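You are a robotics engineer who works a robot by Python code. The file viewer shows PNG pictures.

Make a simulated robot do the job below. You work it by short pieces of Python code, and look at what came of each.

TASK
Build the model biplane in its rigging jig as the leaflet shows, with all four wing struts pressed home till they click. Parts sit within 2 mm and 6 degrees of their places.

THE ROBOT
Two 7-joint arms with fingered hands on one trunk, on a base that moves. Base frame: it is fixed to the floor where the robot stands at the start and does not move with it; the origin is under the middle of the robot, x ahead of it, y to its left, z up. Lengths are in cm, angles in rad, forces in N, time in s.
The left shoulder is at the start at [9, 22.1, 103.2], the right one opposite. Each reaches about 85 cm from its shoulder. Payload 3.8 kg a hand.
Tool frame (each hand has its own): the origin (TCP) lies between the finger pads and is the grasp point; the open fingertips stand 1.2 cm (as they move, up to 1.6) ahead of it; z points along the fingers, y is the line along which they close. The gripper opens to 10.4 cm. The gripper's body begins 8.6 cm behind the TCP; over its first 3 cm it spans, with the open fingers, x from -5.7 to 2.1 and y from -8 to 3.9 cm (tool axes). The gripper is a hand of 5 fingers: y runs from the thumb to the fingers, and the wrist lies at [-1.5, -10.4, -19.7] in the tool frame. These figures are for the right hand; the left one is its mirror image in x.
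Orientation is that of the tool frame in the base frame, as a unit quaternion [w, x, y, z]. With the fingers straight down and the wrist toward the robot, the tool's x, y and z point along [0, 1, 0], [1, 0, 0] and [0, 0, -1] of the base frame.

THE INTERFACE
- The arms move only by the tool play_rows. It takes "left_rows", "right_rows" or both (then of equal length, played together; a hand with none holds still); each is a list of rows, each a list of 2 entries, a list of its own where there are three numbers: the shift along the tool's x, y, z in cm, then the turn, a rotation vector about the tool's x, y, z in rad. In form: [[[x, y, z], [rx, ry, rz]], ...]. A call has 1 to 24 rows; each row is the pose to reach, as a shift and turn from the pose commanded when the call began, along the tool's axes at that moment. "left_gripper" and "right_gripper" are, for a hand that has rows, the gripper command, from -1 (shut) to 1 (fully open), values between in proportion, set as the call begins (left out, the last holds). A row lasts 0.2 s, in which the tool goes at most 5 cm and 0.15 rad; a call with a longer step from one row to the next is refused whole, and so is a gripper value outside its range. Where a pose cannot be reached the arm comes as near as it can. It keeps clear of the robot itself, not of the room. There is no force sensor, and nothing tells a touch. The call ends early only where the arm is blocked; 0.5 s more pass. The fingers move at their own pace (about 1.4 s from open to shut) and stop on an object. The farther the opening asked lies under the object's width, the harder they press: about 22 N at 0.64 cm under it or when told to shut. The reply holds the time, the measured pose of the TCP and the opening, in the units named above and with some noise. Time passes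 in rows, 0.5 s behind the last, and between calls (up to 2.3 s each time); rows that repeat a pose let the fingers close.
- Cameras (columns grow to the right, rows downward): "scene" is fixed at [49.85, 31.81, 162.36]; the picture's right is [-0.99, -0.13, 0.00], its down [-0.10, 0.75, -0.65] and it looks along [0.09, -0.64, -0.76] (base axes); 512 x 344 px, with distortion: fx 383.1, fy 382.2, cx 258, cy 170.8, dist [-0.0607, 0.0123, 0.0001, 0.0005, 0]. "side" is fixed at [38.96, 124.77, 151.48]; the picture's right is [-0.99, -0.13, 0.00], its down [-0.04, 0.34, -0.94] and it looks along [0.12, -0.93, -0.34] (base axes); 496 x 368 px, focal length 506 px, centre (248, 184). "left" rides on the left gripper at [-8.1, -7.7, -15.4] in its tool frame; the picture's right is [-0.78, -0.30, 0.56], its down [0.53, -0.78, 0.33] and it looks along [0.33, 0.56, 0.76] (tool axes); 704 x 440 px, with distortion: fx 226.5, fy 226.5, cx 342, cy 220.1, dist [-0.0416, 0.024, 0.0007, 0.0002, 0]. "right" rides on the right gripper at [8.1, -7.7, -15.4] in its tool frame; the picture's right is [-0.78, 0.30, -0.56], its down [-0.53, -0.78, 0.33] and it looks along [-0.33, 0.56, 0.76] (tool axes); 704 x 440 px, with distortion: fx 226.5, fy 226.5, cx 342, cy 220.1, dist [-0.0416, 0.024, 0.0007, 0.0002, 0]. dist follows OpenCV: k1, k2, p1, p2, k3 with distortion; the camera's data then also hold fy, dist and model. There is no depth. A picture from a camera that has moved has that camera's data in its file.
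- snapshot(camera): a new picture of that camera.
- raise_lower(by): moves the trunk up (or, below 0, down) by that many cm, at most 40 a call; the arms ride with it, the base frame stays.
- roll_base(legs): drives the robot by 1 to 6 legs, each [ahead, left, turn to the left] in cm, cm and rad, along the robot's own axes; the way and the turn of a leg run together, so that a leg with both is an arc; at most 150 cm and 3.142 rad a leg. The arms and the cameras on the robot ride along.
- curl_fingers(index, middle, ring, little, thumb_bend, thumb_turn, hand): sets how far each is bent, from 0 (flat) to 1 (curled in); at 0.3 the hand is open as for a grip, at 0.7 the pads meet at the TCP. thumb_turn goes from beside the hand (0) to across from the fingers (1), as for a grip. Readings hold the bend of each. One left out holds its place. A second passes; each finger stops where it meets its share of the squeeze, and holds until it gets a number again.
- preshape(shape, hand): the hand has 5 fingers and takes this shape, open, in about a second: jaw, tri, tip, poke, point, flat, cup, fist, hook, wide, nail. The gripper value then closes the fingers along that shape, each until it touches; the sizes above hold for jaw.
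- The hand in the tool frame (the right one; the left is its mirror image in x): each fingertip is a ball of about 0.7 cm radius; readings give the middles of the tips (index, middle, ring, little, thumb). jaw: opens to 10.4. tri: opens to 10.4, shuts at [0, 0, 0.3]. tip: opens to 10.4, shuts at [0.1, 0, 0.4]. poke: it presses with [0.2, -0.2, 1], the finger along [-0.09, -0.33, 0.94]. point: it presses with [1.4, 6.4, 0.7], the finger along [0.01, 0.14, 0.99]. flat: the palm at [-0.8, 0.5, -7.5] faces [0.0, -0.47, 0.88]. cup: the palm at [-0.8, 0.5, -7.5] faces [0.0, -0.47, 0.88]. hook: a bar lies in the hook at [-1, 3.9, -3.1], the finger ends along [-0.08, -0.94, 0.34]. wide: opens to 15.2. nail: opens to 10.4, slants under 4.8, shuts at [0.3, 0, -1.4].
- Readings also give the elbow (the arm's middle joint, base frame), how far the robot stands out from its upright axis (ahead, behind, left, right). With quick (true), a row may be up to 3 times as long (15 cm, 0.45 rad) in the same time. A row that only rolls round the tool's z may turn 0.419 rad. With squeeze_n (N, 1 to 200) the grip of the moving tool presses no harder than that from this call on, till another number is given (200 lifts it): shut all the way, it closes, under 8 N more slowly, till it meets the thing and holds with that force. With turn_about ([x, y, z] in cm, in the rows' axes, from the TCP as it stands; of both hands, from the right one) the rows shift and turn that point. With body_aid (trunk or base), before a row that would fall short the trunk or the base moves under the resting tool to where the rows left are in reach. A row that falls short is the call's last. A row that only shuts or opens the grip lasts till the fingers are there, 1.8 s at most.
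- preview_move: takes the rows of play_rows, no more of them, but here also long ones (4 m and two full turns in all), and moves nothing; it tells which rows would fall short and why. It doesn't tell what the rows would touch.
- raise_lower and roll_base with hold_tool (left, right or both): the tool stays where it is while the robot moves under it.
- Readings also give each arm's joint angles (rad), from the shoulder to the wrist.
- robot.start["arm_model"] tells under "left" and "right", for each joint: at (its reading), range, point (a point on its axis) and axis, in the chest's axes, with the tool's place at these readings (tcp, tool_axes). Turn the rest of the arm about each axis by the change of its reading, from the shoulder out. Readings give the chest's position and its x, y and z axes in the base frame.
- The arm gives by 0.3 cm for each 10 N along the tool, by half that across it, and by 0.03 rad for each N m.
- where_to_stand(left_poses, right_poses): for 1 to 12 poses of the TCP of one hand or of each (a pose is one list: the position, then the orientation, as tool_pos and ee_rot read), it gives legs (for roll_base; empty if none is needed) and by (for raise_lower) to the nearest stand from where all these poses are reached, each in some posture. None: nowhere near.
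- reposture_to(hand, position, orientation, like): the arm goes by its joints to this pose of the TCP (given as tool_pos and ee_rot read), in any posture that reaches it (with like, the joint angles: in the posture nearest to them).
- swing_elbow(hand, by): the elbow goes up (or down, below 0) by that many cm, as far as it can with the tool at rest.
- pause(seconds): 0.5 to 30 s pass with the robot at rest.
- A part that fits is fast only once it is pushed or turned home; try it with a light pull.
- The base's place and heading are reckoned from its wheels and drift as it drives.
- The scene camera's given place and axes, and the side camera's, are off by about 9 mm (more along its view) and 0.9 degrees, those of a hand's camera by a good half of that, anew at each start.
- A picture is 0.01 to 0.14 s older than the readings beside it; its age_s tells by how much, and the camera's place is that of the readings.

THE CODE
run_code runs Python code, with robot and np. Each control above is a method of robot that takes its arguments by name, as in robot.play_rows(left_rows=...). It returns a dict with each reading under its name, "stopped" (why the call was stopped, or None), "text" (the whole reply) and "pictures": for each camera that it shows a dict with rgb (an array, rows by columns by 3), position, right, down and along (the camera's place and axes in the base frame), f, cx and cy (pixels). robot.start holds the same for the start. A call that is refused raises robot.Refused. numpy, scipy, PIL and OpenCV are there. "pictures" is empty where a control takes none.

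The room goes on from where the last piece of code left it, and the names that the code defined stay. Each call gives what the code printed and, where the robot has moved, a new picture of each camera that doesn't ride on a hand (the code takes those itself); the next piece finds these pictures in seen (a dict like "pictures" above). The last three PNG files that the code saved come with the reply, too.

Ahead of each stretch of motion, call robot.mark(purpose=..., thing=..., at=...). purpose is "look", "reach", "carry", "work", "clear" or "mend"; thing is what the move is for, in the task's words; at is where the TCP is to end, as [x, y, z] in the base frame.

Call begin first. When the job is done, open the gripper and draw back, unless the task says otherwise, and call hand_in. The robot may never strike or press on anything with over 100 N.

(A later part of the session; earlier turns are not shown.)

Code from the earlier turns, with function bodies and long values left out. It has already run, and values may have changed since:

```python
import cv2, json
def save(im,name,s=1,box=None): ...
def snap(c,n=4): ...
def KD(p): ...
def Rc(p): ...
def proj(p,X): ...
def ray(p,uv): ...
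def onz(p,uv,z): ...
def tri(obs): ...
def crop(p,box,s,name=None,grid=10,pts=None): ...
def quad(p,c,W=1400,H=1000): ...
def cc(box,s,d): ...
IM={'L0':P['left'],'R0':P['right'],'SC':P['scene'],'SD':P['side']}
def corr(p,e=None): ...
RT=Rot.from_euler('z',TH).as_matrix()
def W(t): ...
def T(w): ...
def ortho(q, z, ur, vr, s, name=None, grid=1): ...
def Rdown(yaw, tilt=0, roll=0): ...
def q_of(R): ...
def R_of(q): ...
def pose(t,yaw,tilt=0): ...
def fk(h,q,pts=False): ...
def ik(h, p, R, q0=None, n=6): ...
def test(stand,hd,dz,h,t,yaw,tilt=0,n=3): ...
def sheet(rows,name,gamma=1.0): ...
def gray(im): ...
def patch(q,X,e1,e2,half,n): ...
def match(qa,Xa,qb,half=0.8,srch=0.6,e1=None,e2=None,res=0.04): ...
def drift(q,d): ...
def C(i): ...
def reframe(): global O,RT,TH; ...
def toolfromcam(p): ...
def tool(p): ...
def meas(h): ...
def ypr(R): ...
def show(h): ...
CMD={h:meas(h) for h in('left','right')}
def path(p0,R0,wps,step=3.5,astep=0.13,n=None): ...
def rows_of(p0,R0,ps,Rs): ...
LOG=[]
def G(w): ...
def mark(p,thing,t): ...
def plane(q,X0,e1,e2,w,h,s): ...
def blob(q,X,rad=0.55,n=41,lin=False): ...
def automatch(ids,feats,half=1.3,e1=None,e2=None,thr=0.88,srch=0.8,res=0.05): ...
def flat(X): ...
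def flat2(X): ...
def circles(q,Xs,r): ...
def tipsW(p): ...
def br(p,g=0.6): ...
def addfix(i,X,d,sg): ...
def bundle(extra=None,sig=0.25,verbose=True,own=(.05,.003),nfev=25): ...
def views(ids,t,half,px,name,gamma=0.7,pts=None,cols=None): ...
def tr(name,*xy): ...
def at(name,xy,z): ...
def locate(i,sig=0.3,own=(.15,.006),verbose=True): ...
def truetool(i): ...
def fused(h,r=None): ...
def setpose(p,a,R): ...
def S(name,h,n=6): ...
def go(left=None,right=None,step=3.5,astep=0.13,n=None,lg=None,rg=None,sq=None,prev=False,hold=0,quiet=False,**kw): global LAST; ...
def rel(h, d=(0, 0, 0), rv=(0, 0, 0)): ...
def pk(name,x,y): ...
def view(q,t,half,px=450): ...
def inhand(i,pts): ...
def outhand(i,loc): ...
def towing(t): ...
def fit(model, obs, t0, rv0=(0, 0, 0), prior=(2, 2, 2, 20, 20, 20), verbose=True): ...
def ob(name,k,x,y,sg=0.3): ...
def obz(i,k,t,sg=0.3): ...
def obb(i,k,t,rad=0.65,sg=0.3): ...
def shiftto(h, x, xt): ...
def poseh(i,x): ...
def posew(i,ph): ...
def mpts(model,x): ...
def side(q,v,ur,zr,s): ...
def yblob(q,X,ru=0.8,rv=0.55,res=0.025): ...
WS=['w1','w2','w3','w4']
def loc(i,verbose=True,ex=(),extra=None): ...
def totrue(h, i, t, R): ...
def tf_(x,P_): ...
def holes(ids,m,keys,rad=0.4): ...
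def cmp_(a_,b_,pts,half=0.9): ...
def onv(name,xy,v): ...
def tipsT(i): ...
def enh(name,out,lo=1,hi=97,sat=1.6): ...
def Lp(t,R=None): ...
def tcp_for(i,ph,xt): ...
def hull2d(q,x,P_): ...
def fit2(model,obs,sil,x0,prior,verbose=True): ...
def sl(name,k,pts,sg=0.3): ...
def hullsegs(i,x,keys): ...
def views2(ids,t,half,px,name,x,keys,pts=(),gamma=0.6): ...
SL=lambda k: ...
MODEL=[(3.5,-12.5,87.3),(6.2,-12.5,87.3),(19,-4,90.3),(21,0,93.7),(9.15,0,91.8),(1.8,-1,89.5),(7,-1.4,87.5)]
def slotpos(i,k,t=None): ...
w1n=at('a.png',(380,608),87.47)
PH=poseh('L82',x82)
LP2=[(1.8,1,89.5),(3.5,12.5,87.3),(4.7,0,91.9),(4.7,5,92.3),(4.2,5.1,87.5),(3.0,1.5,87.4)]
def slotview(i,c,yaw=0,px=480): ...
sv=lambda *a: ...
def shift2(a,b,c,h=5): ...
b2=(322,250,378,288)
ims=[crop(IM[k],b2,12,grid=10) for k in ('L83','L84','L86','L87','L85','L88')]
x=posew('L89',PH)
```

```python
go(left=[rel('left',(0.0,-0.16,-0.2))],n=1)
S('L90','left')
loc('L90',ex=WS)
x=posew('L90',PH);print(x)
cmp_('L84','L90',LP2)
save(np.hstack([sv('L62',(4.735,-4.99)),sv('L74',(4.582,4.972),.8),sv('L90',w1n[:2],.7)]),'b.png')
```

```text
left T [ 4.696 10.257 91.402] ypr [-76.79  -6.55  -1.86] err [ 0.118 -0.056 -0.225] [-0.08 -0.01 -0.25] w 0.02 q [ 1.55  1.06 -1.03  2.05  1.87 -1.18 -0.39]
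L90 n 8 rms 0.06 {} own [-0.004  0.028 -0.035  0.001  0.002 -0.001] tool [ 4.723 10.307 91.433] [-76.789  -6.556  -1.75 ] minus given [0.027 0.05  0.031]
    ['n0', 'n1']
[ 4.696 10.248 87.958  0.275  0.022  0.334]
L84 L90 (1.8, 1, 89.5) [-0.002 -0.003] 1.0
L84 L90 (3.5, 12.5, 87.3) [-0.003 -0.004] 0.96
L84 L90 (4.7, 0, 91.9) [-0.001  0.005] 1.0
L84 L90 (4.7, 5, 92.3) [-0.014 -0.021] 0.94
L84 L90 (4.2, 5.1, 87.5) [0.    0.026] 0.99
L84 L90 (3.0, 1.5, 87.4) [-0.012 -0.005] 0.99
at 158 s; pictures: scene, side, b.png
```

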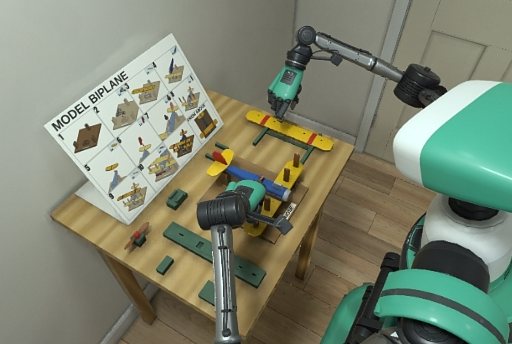

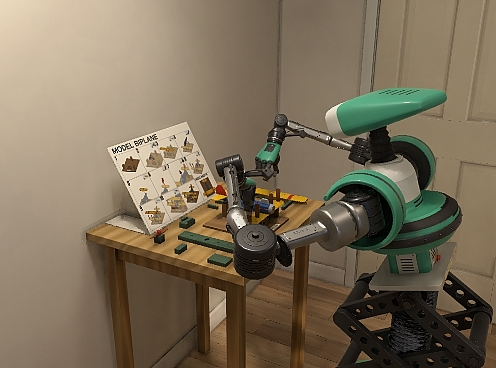

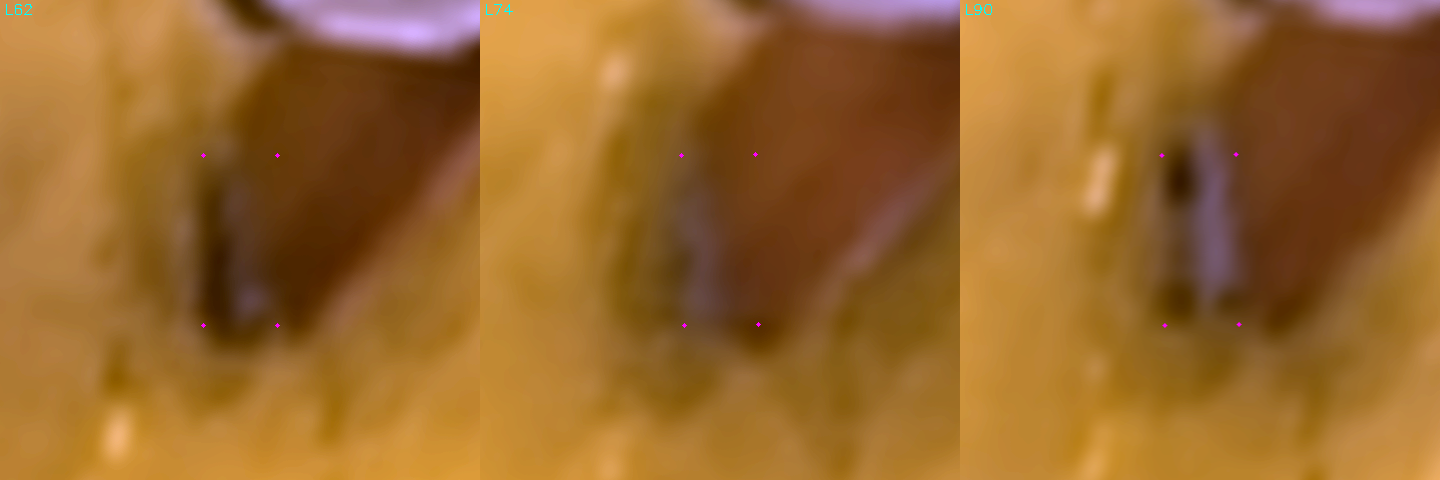

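```python
go(left=[rel('left',(0.0,0.035,-0.03))],n=1)
S('L91','left')
loc('L91',ex=WS)
x=posew('L91',PH);print(x)
save(np.hstack([sv('L62',(4.735,-4.99)),sv('L90',w1n[:2],.7),sv('L91',w1n[:2],.7)]),'b.png')
```

```text
left T [ 4.784 10.349 91.401] ypr [-76.75  -6.54  -1.85] err [ 0.206  0.001 -0.197] [-0.06 -0.02 -0.2 ] w 0.02 q [ 1.55  1.06 -1.03  2.04  1.87 -1.18 -0.39]
L91 n 8 rms 0.06 {} own [-0.022  0.023 -0.003  0.     0.001 -0.001] tool [ 4.831 10.375 91.416] [-76.747  -6.535  -1.767] minus given [0.046 0.027 0.015]
    ['n0', 'n1']
[ 4.803 10.317 87.941  0.291  0.044  0.375]
at 159 s; pictures: scene, side, b.png
```

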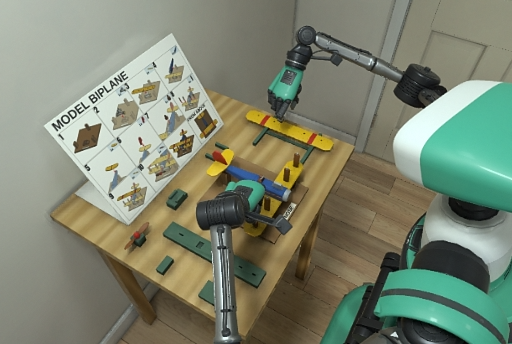

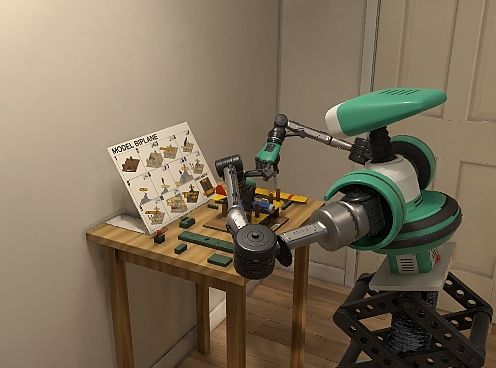

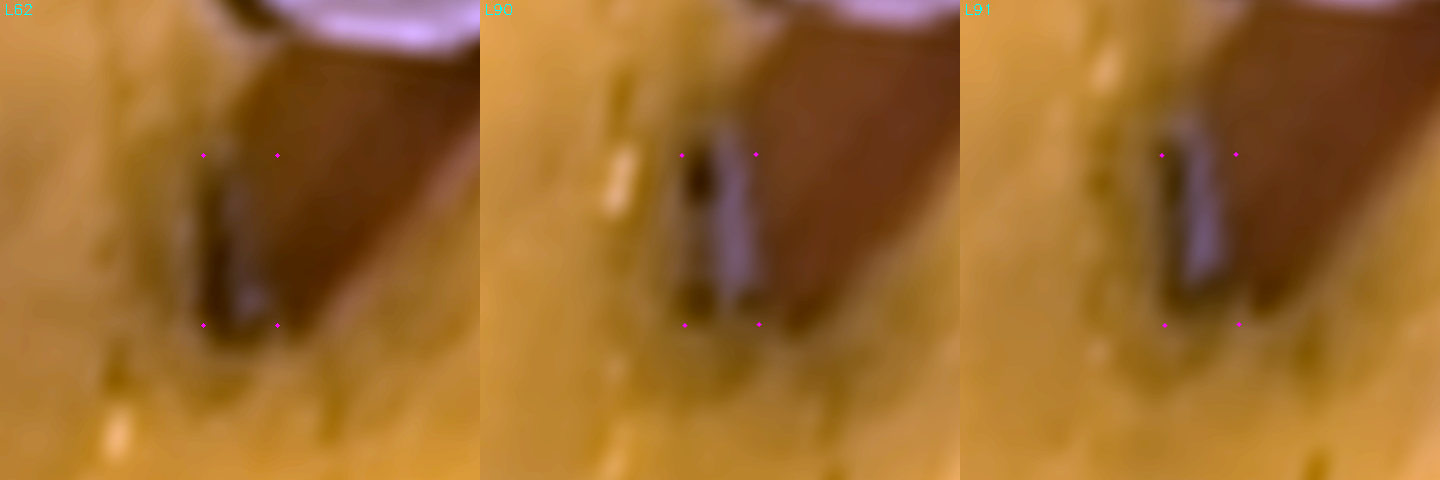

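```python
go(left=[rel('left',(-0.055,0.005,-0.02))],n=1)
S('L92','left')
loc('L92',ex=WS)
x=posew('L92',PH);print(x)
save(np.hstack([sv('L90',w1n[:2],.7),sv('L91',w1n[:2],.7),sv('L92',w1n[:2],.7)]),'b.png')
```

```text
left T [ 4.638 10.301 91.321] ypr [-76.77  -6.52  -1.78] err [ 0.114 -0.052 -0.256] [-0.03 -0.08 -0.22] w 0.02 q [ 1.54  1.06 -1.03  2.05  1.87 -1.18 -0.39]
L92 n 8 rms 0.07 {} own [-0.016  0.044 -0.008  0.001  0.001 -0.   ] tool [ 4.686 10.353 91.326] [-76.735  -6.519  -1.706] minus given [0.048 0.052 0.005]
    ['n0', 'n1']
[ 4.661 10.297 87.851  0.321 -0.012  0.393]
at 159 s; pictures: scene, side, b.png
```

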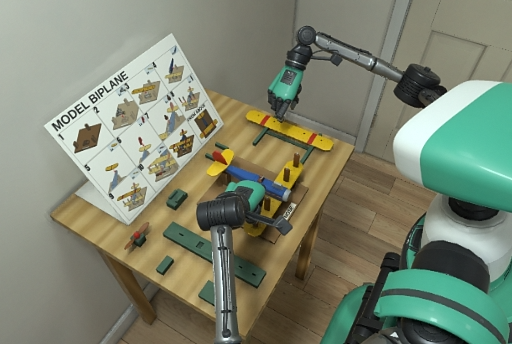

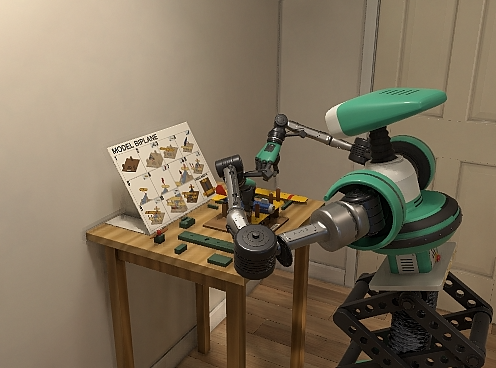

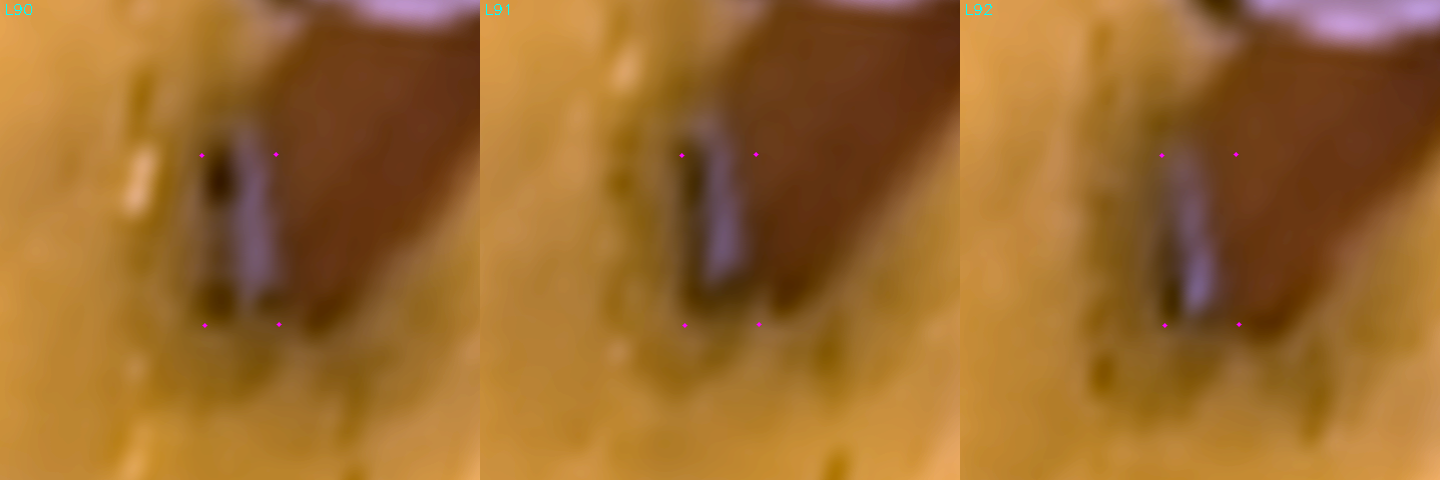

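```python
mark('work','wing strut',(4.7,10.37,90.7))
go(left=[rel('left',(0.0,0.01,-0.3))],n=2)
S('L93','left');S('R93','right')
loc('L93',ex=WS);loc('R93',ex=WS)
x=posew('L93',PH);print(x)
cmp_('L84','L93',LP2);cmp_('R83','R93',MODEL)
save(np.hstack([sv('L75',(4.60,4.98),.8),sv('L92',w1n[:2],.7),sv('L93',w1n[:2],.7)]),'b.png')
views(['R83','R93'],(4.7,-3,88),10,600,'c.png',gamma=0.6)
```

```text
left T [ 4.596 10.235 91.039] ypr [-76.77  -6.5   -1.88] err [ 0.073 -0.127 -0.239] [-0.03  0.01 -0.23] w 0.02 q [ 1.54  1.06 -1.03  2.05  1.87 -1.18 -0.39]
L93 n 8 rms 0.06 {} own [-0.042  0.087 -0.013  0.001  0.003 -0.001] tool [ 4.709 10.336 91.058] [-76.72   -6.499  -1.695] minus given [0.112 0.101 0.019]
    ['n0', 'n1']
R93 n 20 rms 0.14 {} own [-0.021  0.059  0.03  -0.001 -0.     0.   ] tool [ 15.132 -25.766  88.43 ] [89.933  0.106 -0.386] minus given [ 0.019 -0.013 -0.046]
    ['u1', 'u2']
[ 4.685 10.281 87.583  0.343 -0.018  0.409]
L84 L93 (1.8, 1, 89.5) [-0.024 -0.015] 1.0
L84 L93 (3.5, 12.5, 87.3) [-0.057 -0.04 ] 0.97
L84 L93 (4.7, 0, 91.9) [-0.045 -0.02 ] 0.99
L84 L93 (4.7, 5, 92.3) [-0.048 -0.032] 0.93
L84 L93 (4.2, 5.1, 87.5) [-0.031 -0.019] 0.99
L84 L93 (3.0, 1.5, 87.4) [-0.019 -0.039] 1.0
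R83 R93 (3.5, -12.5, 87.3) [ 0.03  -0.016] 1.0
R83 R93 (6.2, -12.5, 87.3) [ 0.004 -0.004] 1.0
R83 R93 (19, -4, 90.3) [0.005 0.021] 1.0
R83 R93 (21, 0, 93.7) [0.004 0.025] 1.0
R83 R93 (9.15, 0, 91.8) [0.016 0.02 ] 1.0
R83 R93 (1.8, -1, 89.5) [-0.002 -0.005] 1.0
R83 R93 (7, -1.4, 87.5) [0.01 0.  ] 0.99
at 160 s; pictures: scene, side, b.png, c.png
```

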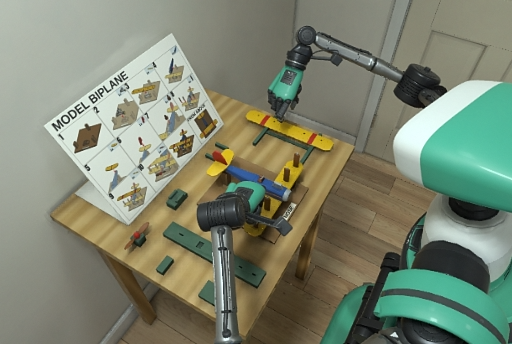

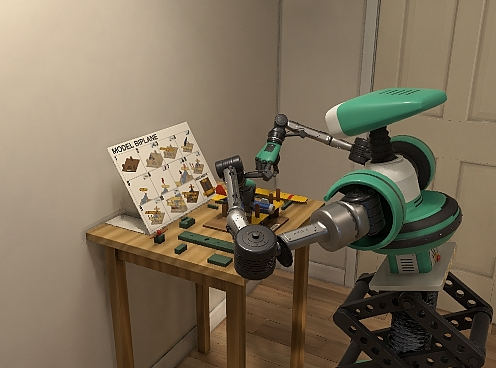

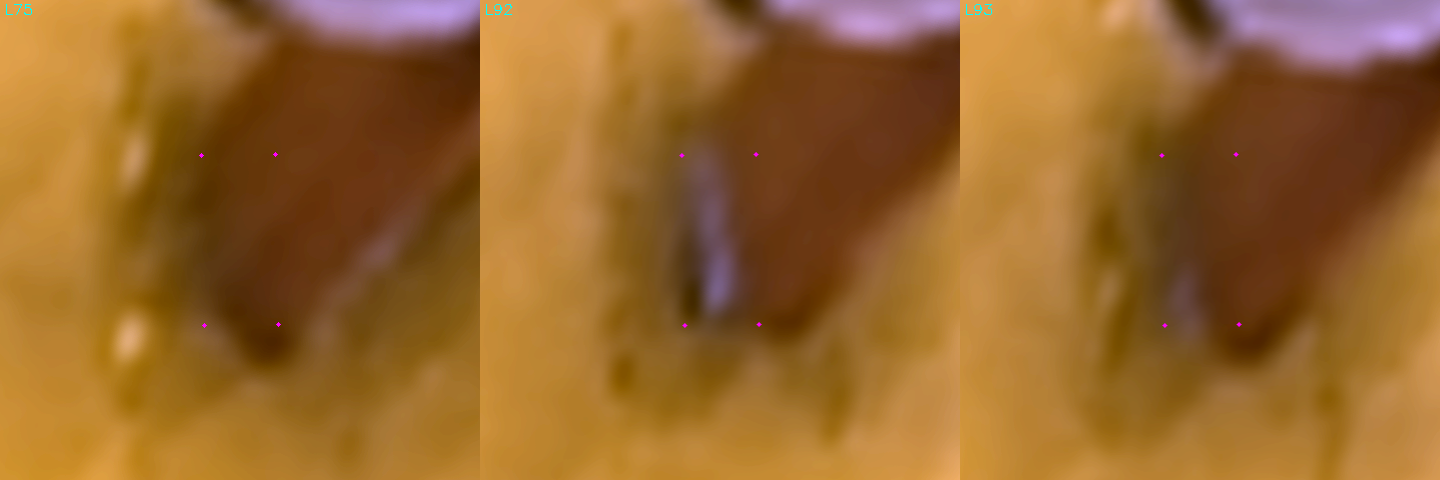

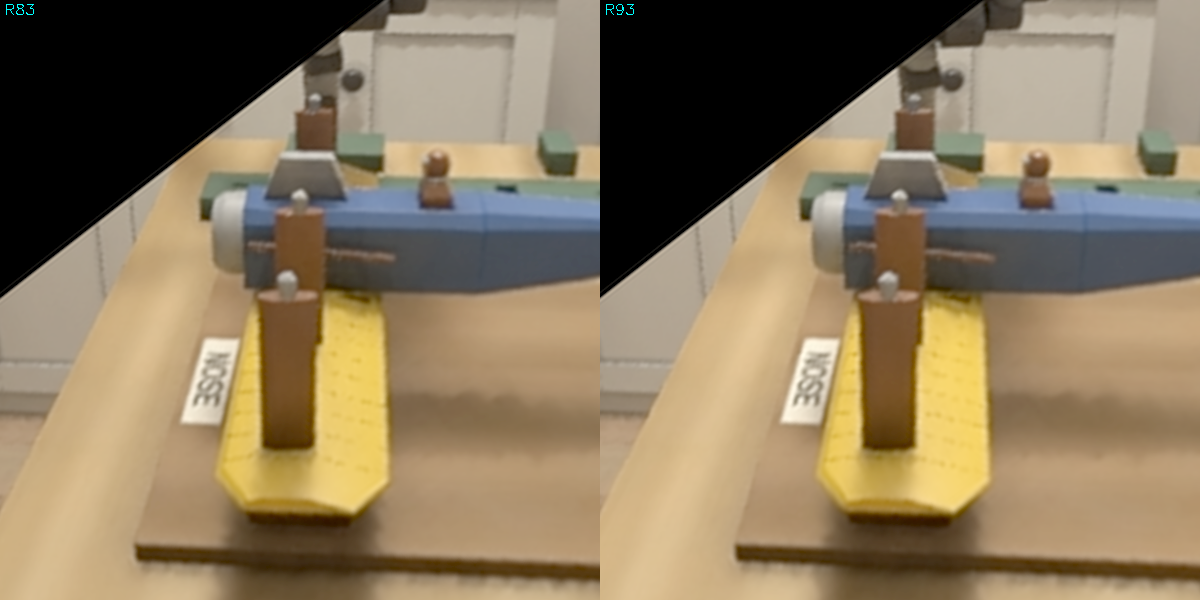

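```python
go(left=[rel('left',(0.02,0.08,-0.46))],n=3)
S('L94','left');S('R94','right')
loc('L94',ex=WS);loc('R94',ex=WS)
x=posew('L94',PH);print(x)
cmp_('L84','L94',LP2);cmp_('R83','R94',MODEL)
save(np.hstack([sv('L76',(4.60,4.98),.8),sv('L93',w1n[:2],.7),sv('L94',w1n[:2],.7)]),'b.png')
views(['R83','R94'],(4.7,-3,88),10,600,'c.png',gamma=0.6)
```

```text
left T [ 4.637 10.444 90.801] ypr [-76.75  -6.63  -1.8 ] err [ 0.093  0.001 -0.016] [-0.14 -0.09 -0.2 ] w 0.02 q [ 1.53  1.07 -1.03  2.05  1.87 -1.17 -0.4 ]
L94 n 8 rms 0.06 {} own [ 0.001  0.052 -0.023  0.001  0.001 -0.001] tool [ 4.668 10.517 90.801] [-76.75   -6.594  -1.701] minus given [ 0.031  0.073 -0.   ]
    ['n0', 'n1']
R94 n 19 rms 0.14 {} own [-0.013  0.054  0.019 -0.001 -0.    -0.   ] tool [ 15.117 -25.77   88.441] [89.931  0.115 -0.393] minus given [ 0.022 -0.018 -0.032]
    ['u1', 'u2']
[ 4.644 10.457 87.326  0.249 -0.033  0.38 ]
L84 L94 (1.8, 1, 89.5) [-0.002  0.047] 1.0
L84 L94 (3.5, 12.5, 87.3) [-0.087  0.11 ] 0.94
L84 L94 (4.7, 0, 91.9) [-0.007  0.061] 0.99
L84 L94 (4.7, 5, 92.3) [-0.049  0.113] 0.95
L84 L94 (4.2, 5.1, 87.5) [-0.056  0.07 ] 0.99
L84 L94 (3.0, 1.5, 87.4) [-0.021  0.06 ] 0.99
R83 R94 (3.5, -12.5, 87.3) [0.1   0.089] 0.99
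R83 R94 (6.2, -12.5, 87.3) [0.085 0.105] 1.0
R83 R94 (19, -4, 90.3) [-0.001  0.023] 1.0
R83 R94 (21, 0, 93.7) [0.022 0.056] 1.0
R83 R94 (9.15, 0, 91.8) [0.015 0.083] 1.0
R83 R94 (1.8, -1, 89.5) [0.007 0.016] 1.0
R83 R94 (7, -1.4, 87.5) [0.019 0.093] 0.99
at 161 s; pictures: scene, side, b.png, c.png
```

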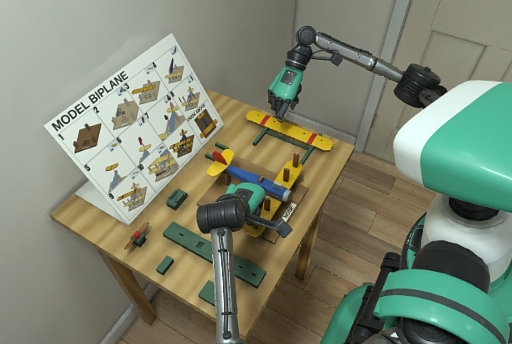

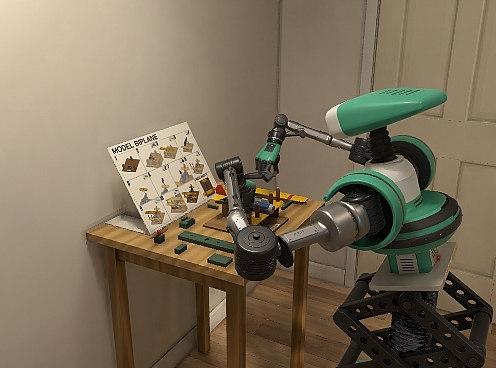

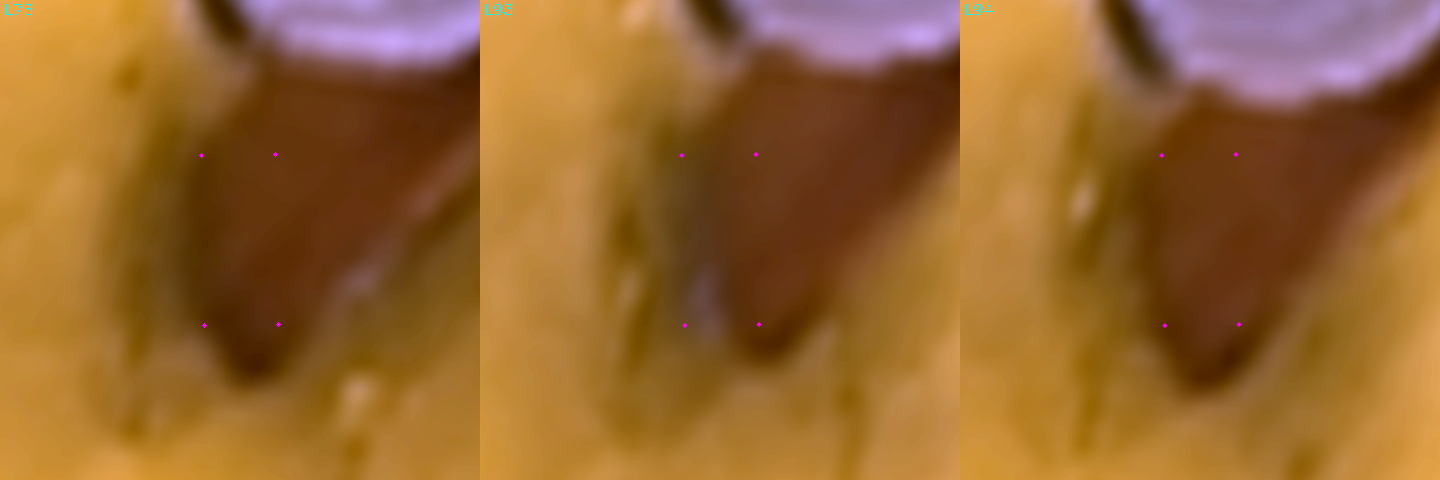

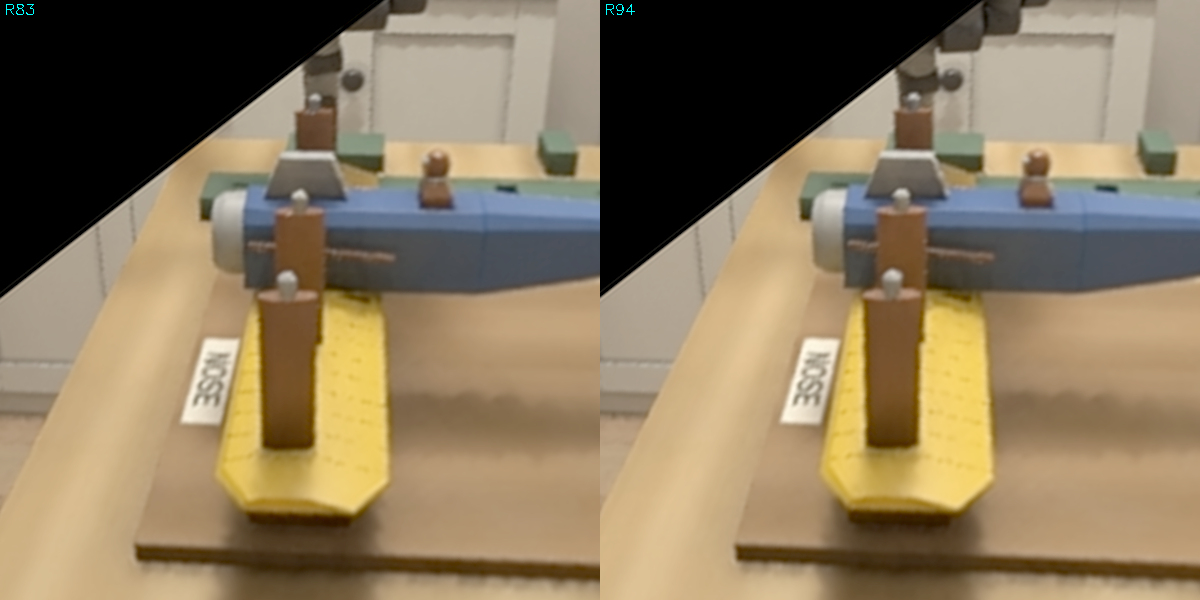

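```python
go(left=[rel('left',(0.08,-0.03,0.55))],n=3)
S('L95','left');S('R95','right')
loc('L95',ex=WS);loc('R95',ex=WS)
x=posew('L95',PH);print(x)
cmp_('L84','L95',LP2);cmp_('R56','R95',MODEL)
save(np.hstack([sv('L93',w1n[:2],.7),sv('L94',w1n[:2],.7),sv('L95',w1n[:2],.7)]),'b.png')
views(['R83','R95'],(4.7,-3,88),10,600,'c.png',gamma=0.6)
```

```text
left T [ 4.645 10.458 91.148] ypr [-76.79  -6.54  -1.82] err [ 0.021  0.046 -0.22 ] [-0.06 -0.05 -0.25] w 0.02 q [ 1.54  1.07 -1.03  2.05  1.87 -1.18 -0.4 ]
L95 n 8 rms 0.05 {} own [-0.017  0.053 -0.009  0.001  0.001 -0.001] tool [ 4.699 10.525 91.148] [-76.759  -6.518  -1.737] minus given [0.054 0.066 0.   ]
    ['n0', 'n1']
R95 n 20 rms 0.14 {} own [-0.018  0.055  0.032 -0.001 -0.     0.   ] tool [ 15.136 -25.769  88.44 ] [89.929  0.106 -0.391] minus given [ 0.022 -0.009 -0.044]
    ['u1', 'u2']
[ 4.672 10.468 87.673  0.315  0.018  0.366]
L84 L95 (1.8, 1, 89.5) [ 0.071 -0.061] 1.0
L84 L95 (3.5, 12.5, 87.3) [0.026 0.015] 0.96
L84 L95 (4.7, 0, 91.9) [ 0.11  -0.157] 0.99
L84 L95 (4.7, 5, 92.3) [ 0.147 -0.141] 0.91
L84 L95 (4.2, 5.1, 87.5) [ 0.053 -0.06 ] 0.99
L84 L95 (3.0, 1.5, 87.4) [ 0.063 -0.091] 0.99
R56 R95 (3.5, -12.5, 87.3) [ 0.339 -0.012] 0.99
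R56 R95 (6.2, -12.5, 87.3) [0.33  0.027] 1.0
R56 R95 (19, -4, 90.3) [ 0.008 -0.151] 0.98
R56 R95 (21, 0, 93.7) [ 0.073 -0.118] 1.0
R56 R95 (9.15, 0, 91.8) [0.149 0.347] 0.95
R56 R95 (1.8, -1, 89.5) [0.072 0.044] 0.99
R56 R95 (7, -1.4, 87.5) [0.2   0.331] 0.92
at 162 s; pictures: scene, side, b.png, c.png
```

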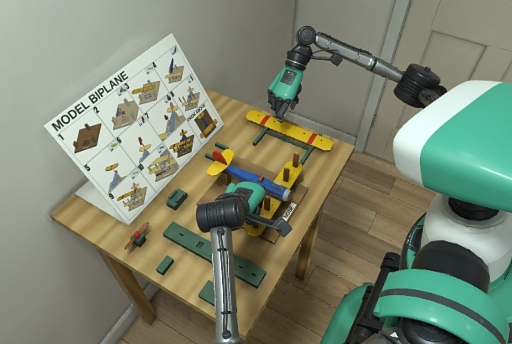

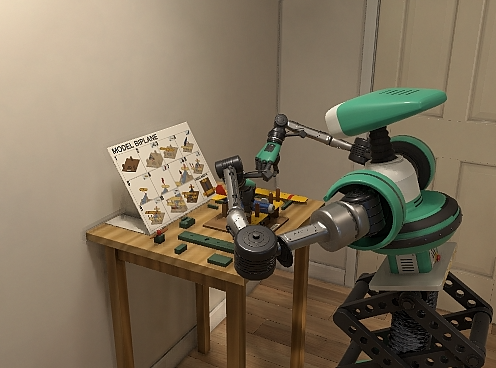

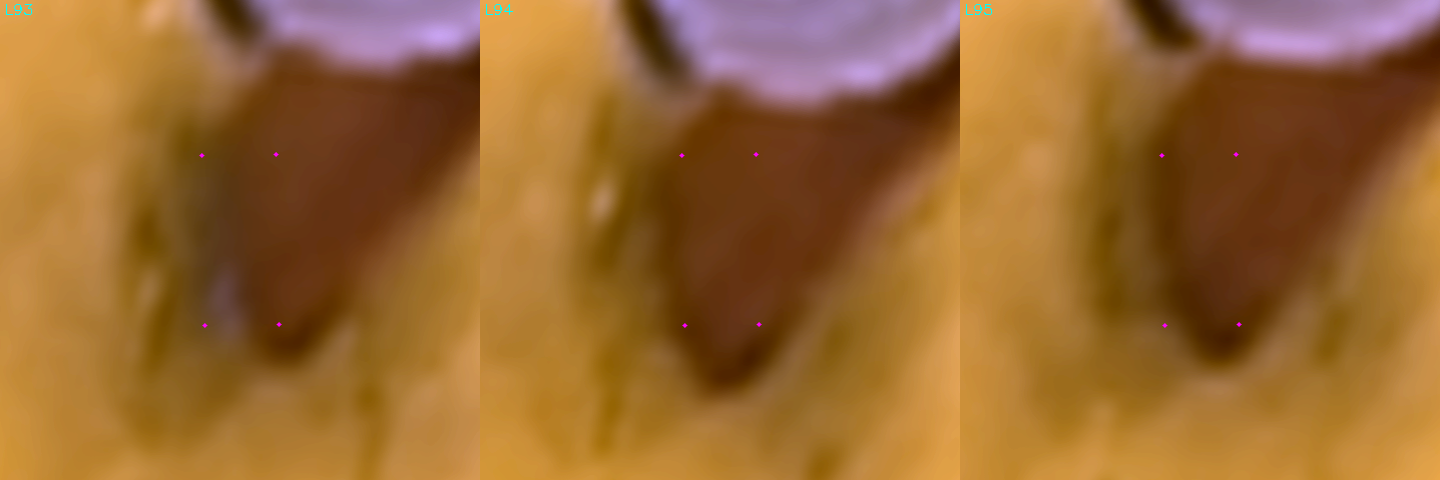

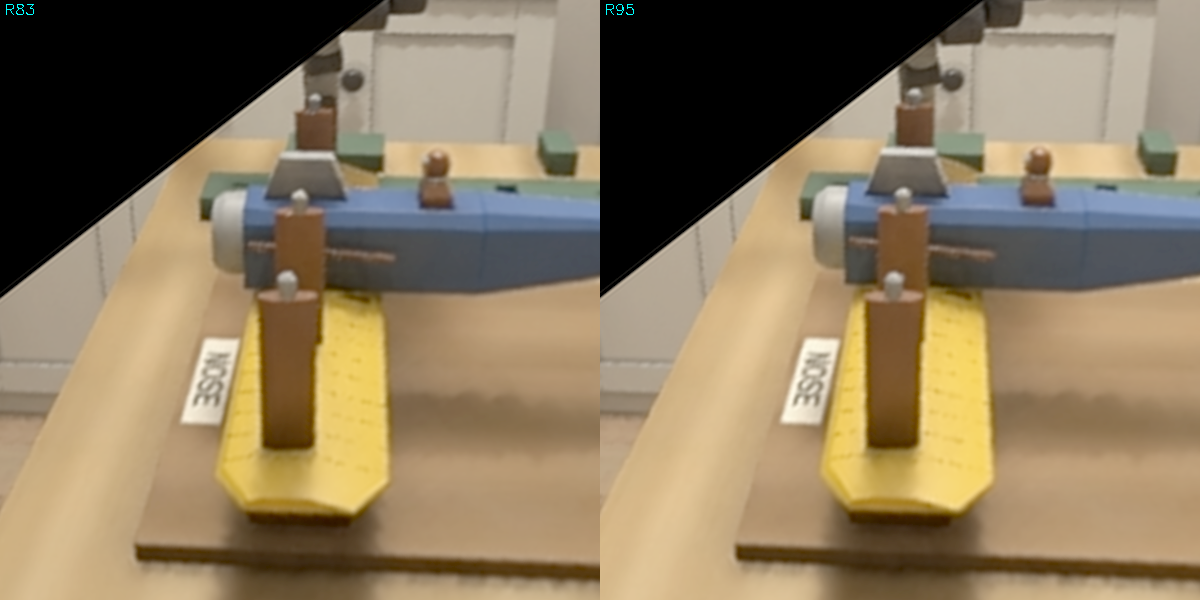

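```python
mark('carry','lower wing',(4.9,10.5,90.87))
w1_=rel('left',(0.04,0.0,-0.3),(0,0,-0.3)); w2_=rel('left',(0.16,-0.01,-0.33),(0,0,-1.1))
go(left=[w1_,w2_],n=3,step=0.15)
S('L96','left');S('R96','right')
loc('L96',ex=WS);loc('R96',ex=WS)
x=posew('L96',PH);print(x)
cmp_('L84','L96',LP2);cmp_('R56','R96',MODEL+[(4.7,-10.48,92.3)])
views(['L96','R96'],(4.7,0,89),9,750,'b.png',0.6,pts=[(4.73,v,92.5) for v in (-10.48,-4.99,4.99)])
```

```text
left T [ 4.698 10.494 90.846] ypr [-77.83  -6.62  -1.83] err [-0.085  0.091 -0.192] [-0.14 -0.06 -0.18] w 0.02 q [ 1.53  1.06 -1.03  2.04  1.88 -1.18 -0.43]
L96 n 8 rms 0.07 {} own [-0.07   0.059  0.045  0.001  0.001 -0.001] tool [ 4.82  10.534 90.831] [-77.809  -6.574  -1.739] minus given [ 0.122  0.04  -0.015]
    ['n0', 'n1']
R96 n 20 rms 0.14 {} own [-0.02   0.058  0.029 -0.001 -0.     0.   ] tool [ 15.135 -25.769  88.431] [89.926  0.106 -0.39 ] minus given [ 0.021 -0.014 -0.044]
    ['u1', 'u2']
[ 4.793 10.474 87.356  0.259  0.005 -0.684]
L84 L96 (1.8, 1, 89.5) [0.024 0.098] 1.0
L84 L96 (3.5, 12.5, 87.3) [0.084 0.123] 0.94
L84 L96 (4.7, 0, 91.9) [0.003 0.099] 0.99
L84 L96 (4.7, 5, 92.3) [-0.002  0.134] 0.93
L84 L96 (4.2, 5.1, 87.5) [0.01  0.081] 0.99
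L84 L96 (3.0, 1.5, 87.4) [-0.004  0.1  ] 0.99
R56 R96 (3.5, -12.5, 87.3) [0.146 0.029] 0.99
R56 R96 (6.2, -12.5, 87.3) [0.177 0.038] 1.0
R56 R96 (19, -4, 90.3) [ 0.047 -0.044] 0.98
R56 R96 (21, 0, 93.7) [0.108 0.024] 1.0
R56 R96 (9.15, 0, 91.8) [0.131 0.119] 0.95
R56 R96 (1.8, -1, 89.5) [0.111 0.025] 0.99
R56 R96 (7, -1.4, 87.5) [0.153 0.156] 0.93
R56 R96 (4.7, -10.48, 92.3) [0.153 0.035] 0.92
at 163 s; pictures: scene, side, b.png
```

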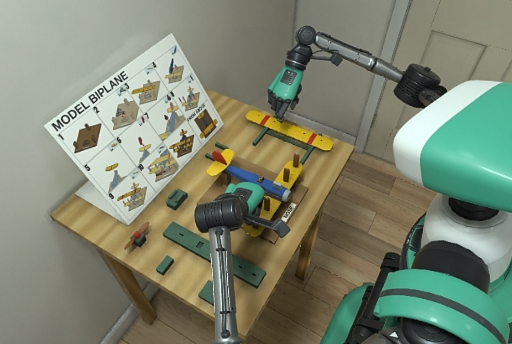

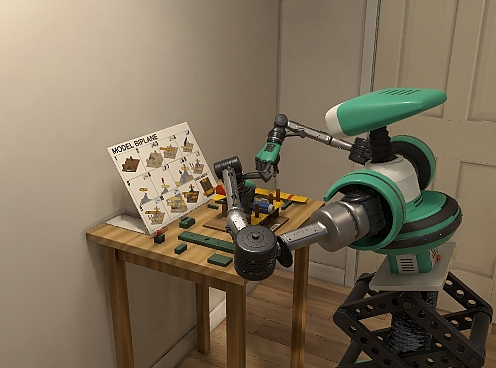

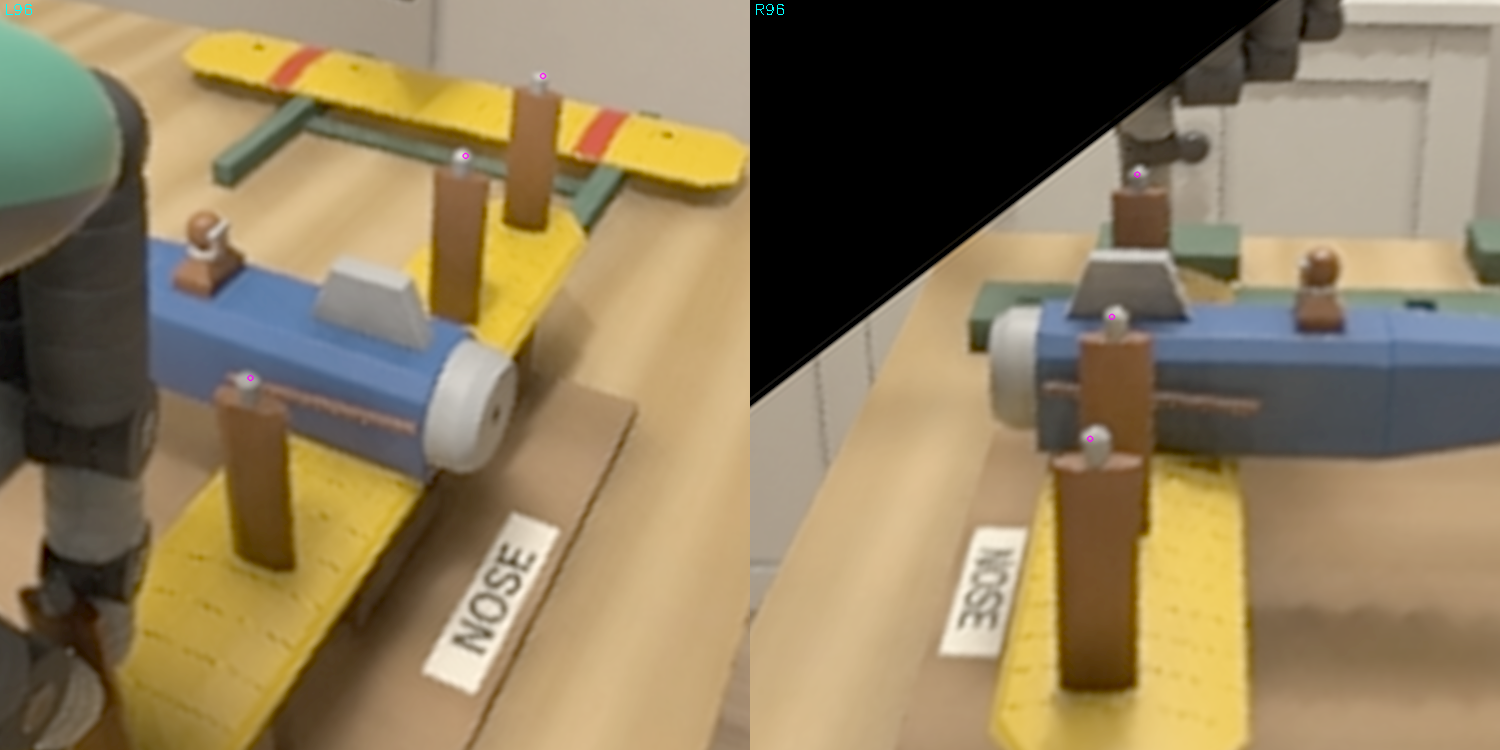

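```python
for l in LOG:
    if l[1]=='right' and l[0]<60: print(round(l[0],1),T(l[2]).round(2),ypr(l[3]).round(1))
print([k for k in IM if k[0]=='R'])
o1=ortho(C('R96'),83.6,(0,20),(-30,-18),40);o2=ortho(C('L96'),82.6,(0,28),(-30,-18),30)
save(o1,'a.png');save(o2,'b.png')
```

```text
6.8 [ 12.67 -18.04  92.95] [89.8 -0.   0.4]
24.2 [ 12.87 -18.18  83.79] [89.7  0.2 -0.3]
25.6 [ 12.65 -18.23  83.79] [90.2 -0.2 -0. ]
29.8 [ 5.2  -0.01 89.25] [ 0.  -0.6 -0.1]
30.9 [ 5.36 -0.22 89.19] [0.5 5.3 0.1]
32.4 [ 5.47 -0.22 88.04] [0.5 5.3 0.1]
33.4 [ 5.53 -0.1  87.7 ] [0.5 5.3 0.1]
35.0 [ 5.53 -0.1  87.7 ] [0.5 5.3 0.1]
38.7 [ 18.95 -13.96  90.07] [89.9 -0.3 -0. ]
52.5 [28.24  0.08 91.84] [-0.1 -0.3 -0.1]
55.1 [28.04 -0.2  82.44] [ 0.   0.1 -0.1]
56.2 [27.84 -0.12 81.53] [ 0.1  0.2 -0. ]
57.5 [27.78 -0.1  81.45] [ 0.  0. -0.]
58.5 [28.35 -0.24 83.79] [0.1 0.1 0. ]
['R0', 'R1', 'R2', 'R3', 'R4', 'R5', 'R6', 'R8', 'R9', 'R10', 'R11', 'R12', 'R13', 'R14', 'R15', 'R16', 'R18', 'R19', 'R20', 'R21', 'R22', 'R23', 'R24', 'R25', 'R26', 'R27', 'R28', 'R29', 'R30', 'R31', 'R32', 'R34', 'R35', 'R36', 'R37', 'R39', 'R40', 'R42', 'R43', 'R44', 'R45', 'R46', 'R48', 'R49', 'R50', 'R51', 'R52', 'R53', 'R54', 'R55', 'R56', 'R60', 'R61', 'R62', 'R63', 'R64', 'R65', 'R66', 'R67', 'R68', 'R71', 'R72', 'R73', 'R75', 'R76', 'R77', 'R78', 'R79', 'R80', 'R82', 'R83', 'R85', 'R86', 'R87', 'R88', 'R89', 'R93', 'R94', 'R95', 'R96']
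at 163 s; pictures: a.png, b.png
```

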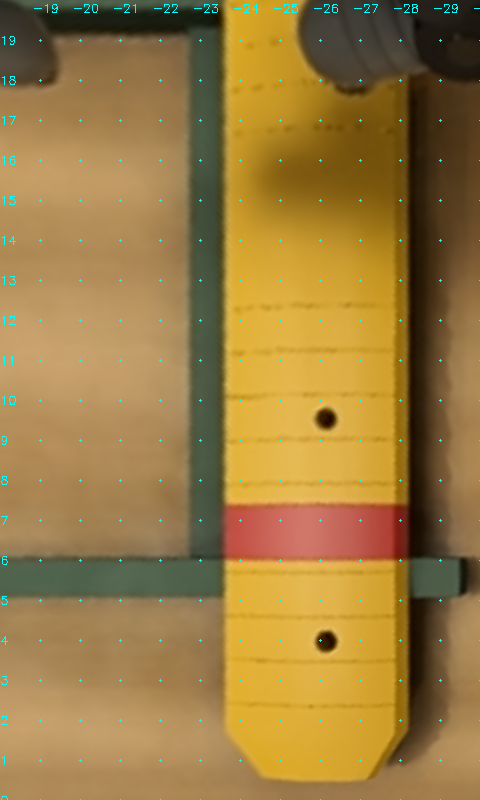

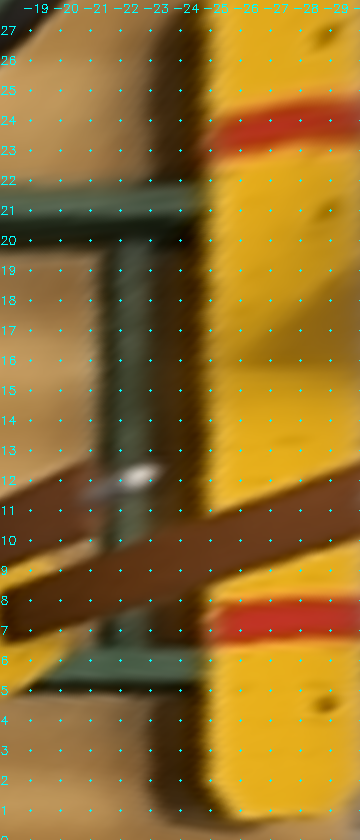

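```python
for k in ('R1','R2','R3','R4','R5','R6','R8','R9'):
    if 'tips' in IM[k]: print(k,IM[k].get('w'),IM[k]['tips'].round(2).tolist(),T(truetool(k)[0]).round(2))
p0=T(CMD['left'][0]); Rn=RT.T@CMD['left'][1]
wl=[(p0+[0,0,3.5],Rn),((6.5,15,95),Rdown(-84,2)),((9,20.5,91.5),Rdown(-90))]
wr=[((17.0,-25.75,87.5),Rdown(90)),((17.05,-25.72,85.6),Rdown(90)),((17.05,-25.72,83.95),Rdown(90))]
print(T(CMD['right'][0]))
go(left=wl,right=wr,prev=True,n=8)
```

```text
R2 None [[0.65, 4.37, 0.4], [-1.03, 4.24, 0.36], [-2.73, 4.38, 0.02], [-4.31, 4.48, -1.3], [-0.1, -4.36, 0.34]] [ 12.69 -17.99  92.9 ]
R3 7.45 [[0.65, 4.37, 0.4], [-1.03, 4.24, 0.36], [-2.73, 4.38, 0.02], [-4.31, 4.48, -1.3], [-0.1, -4.36, 0.34]] [ 12.74 -17.99  92.92]
R4 7.45 [[0.65, 4.37, 0.4], [-1.03, 4.24, 0.36], [-2.73, 4.38, 0.02], [-4.31, 4.48, -1.3], [-0.1, -4.36, 0.34]] [ 12.71 -18.05  92.95]
R5 7.45 [[0.65, 4.37, 0.4], [-1.03, 4.24, 0.36], [-2.73, 4.38, 0.02], [-4.31, 4.48, -1.3], [-0.1, -4.36, 0.34]] [ 12.72 -17.97  92.91]
R6 7.45 [[0.65, 4.37, 0.4], [-1.03, 4.24, 0.36], [-2.73, 4.38, 0.02], [-4.31, 4.48, -1.3], [-0.1, -4.36, 0.34]] [ 12.71 -17.97  92.92]
R8 7.45 [[0.65, 4.37, 0.4], [-1.03, 4.24, 0.36], [-2.73, 4.38, 0.02], [-4.31, 4.48, -1.3], [-0.1, -4.36, 0.34]] [ 12.7  -17.98  92.94]
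R9 6.05 [[0.75, 3.76, 0.42], [-0.71, 3.8, 0.4], [-2.49, -0.73, -5.46], [-3.6, -0.82, -6.22], [-0.02, -3.85, 0.29]] [ 12.84 -18.17  83.79]
[ 15.  -25.7  88.5]
8 every row is in reach
at 163 s; pictures: scene, side
```

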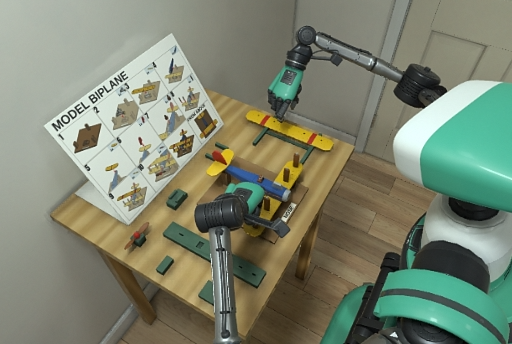

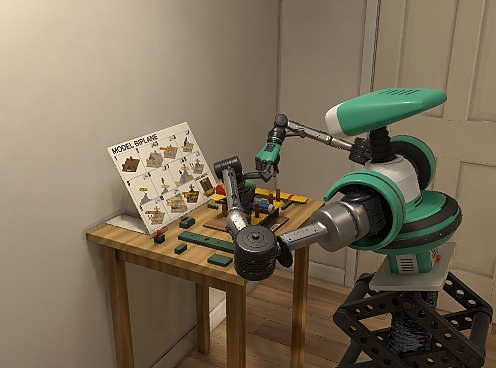

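```python
mark('clear','wing strut',(9,20.5,91.5))
go(left=[rel('left')],n=1,lg=G(2.4))
mark('reach','upper wing',(17.2,-25.75,83.85))
LAST=robot.preshape(shape='tri',hand='right')
wr=[((16.9,-25.7,87.3),Rdown(90)),((17.08,-25.7,85.6),Rdown(90)),((17.08,-25.7,83.95),Rdown(90))]
go(left=wl,right=wr,n=8,rg=G(6.0))
S('L97','left');S('R97','right');S('SC97','scene')
loc('L97',ex=WS);loc('R97',ex=WS)
print(tipsT('R97'))
save(IM['R97'],'a.png',2);save(IM['L97'],'b.png',2)
```

```text
left T [ 4.731 10.532 90.831] ypr [-77.71  -6.59  -1.82] err [-0.052  0.129 -0.206] [-0.1  -0.06 -0.06] w 2.28 q [ 1.53  1.06 -1.03  2.04  1.88 -1.18 -0.43]
left T [ 9.239 20.593 91.264] ypr [-90.26  -0.1   -0.01] err [ 0.239  0.093 -0.236] [-0.1   0.01 -0.26] w 2.23 q [ 1.59  1.05 -1.02  1.71  2.   -1.51 -0.89]
right T [ 17.149 -25.675  84.103] ypr [89.84  0.06 -0.3 ] err [0.069 0.025 0.153] [-0.06 -0.3  -0.16] w 5.99 q [ 1.52  0.87 -1.01  1.24  1.88 -1.57 -1.23]
L97 n 12 rms 0.09 {} own [-0.005  0.047 -0.015  0.     0.002  0.001] tool [ 9.291 20.632 91.279] [-90.17   -0.162   0.048] minus given [0.052 0.04  0.015]
    ['n0']
R97 n 22 rms 0.11 {} own [ 0.035  0.049  0.014 -0.001  0.     0.001] tool [ 17.196 -25.674  84.1  ] [89.93   0.035 -0.3  ] minus given [ 0.047  0.001 -0.003]
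    ['u1', 'u2', 'u3']
[[ 16.283 -21.893  83.652]
 [ 18.082 -21.966  83.732]
 [ 19.646 -26.404  89.693]
 [ 20.872 -26.455  90.299]
 [ 17.163 -29.384  83.792]]
at 168 s; pictures: scene, side, a.png, b.png
```

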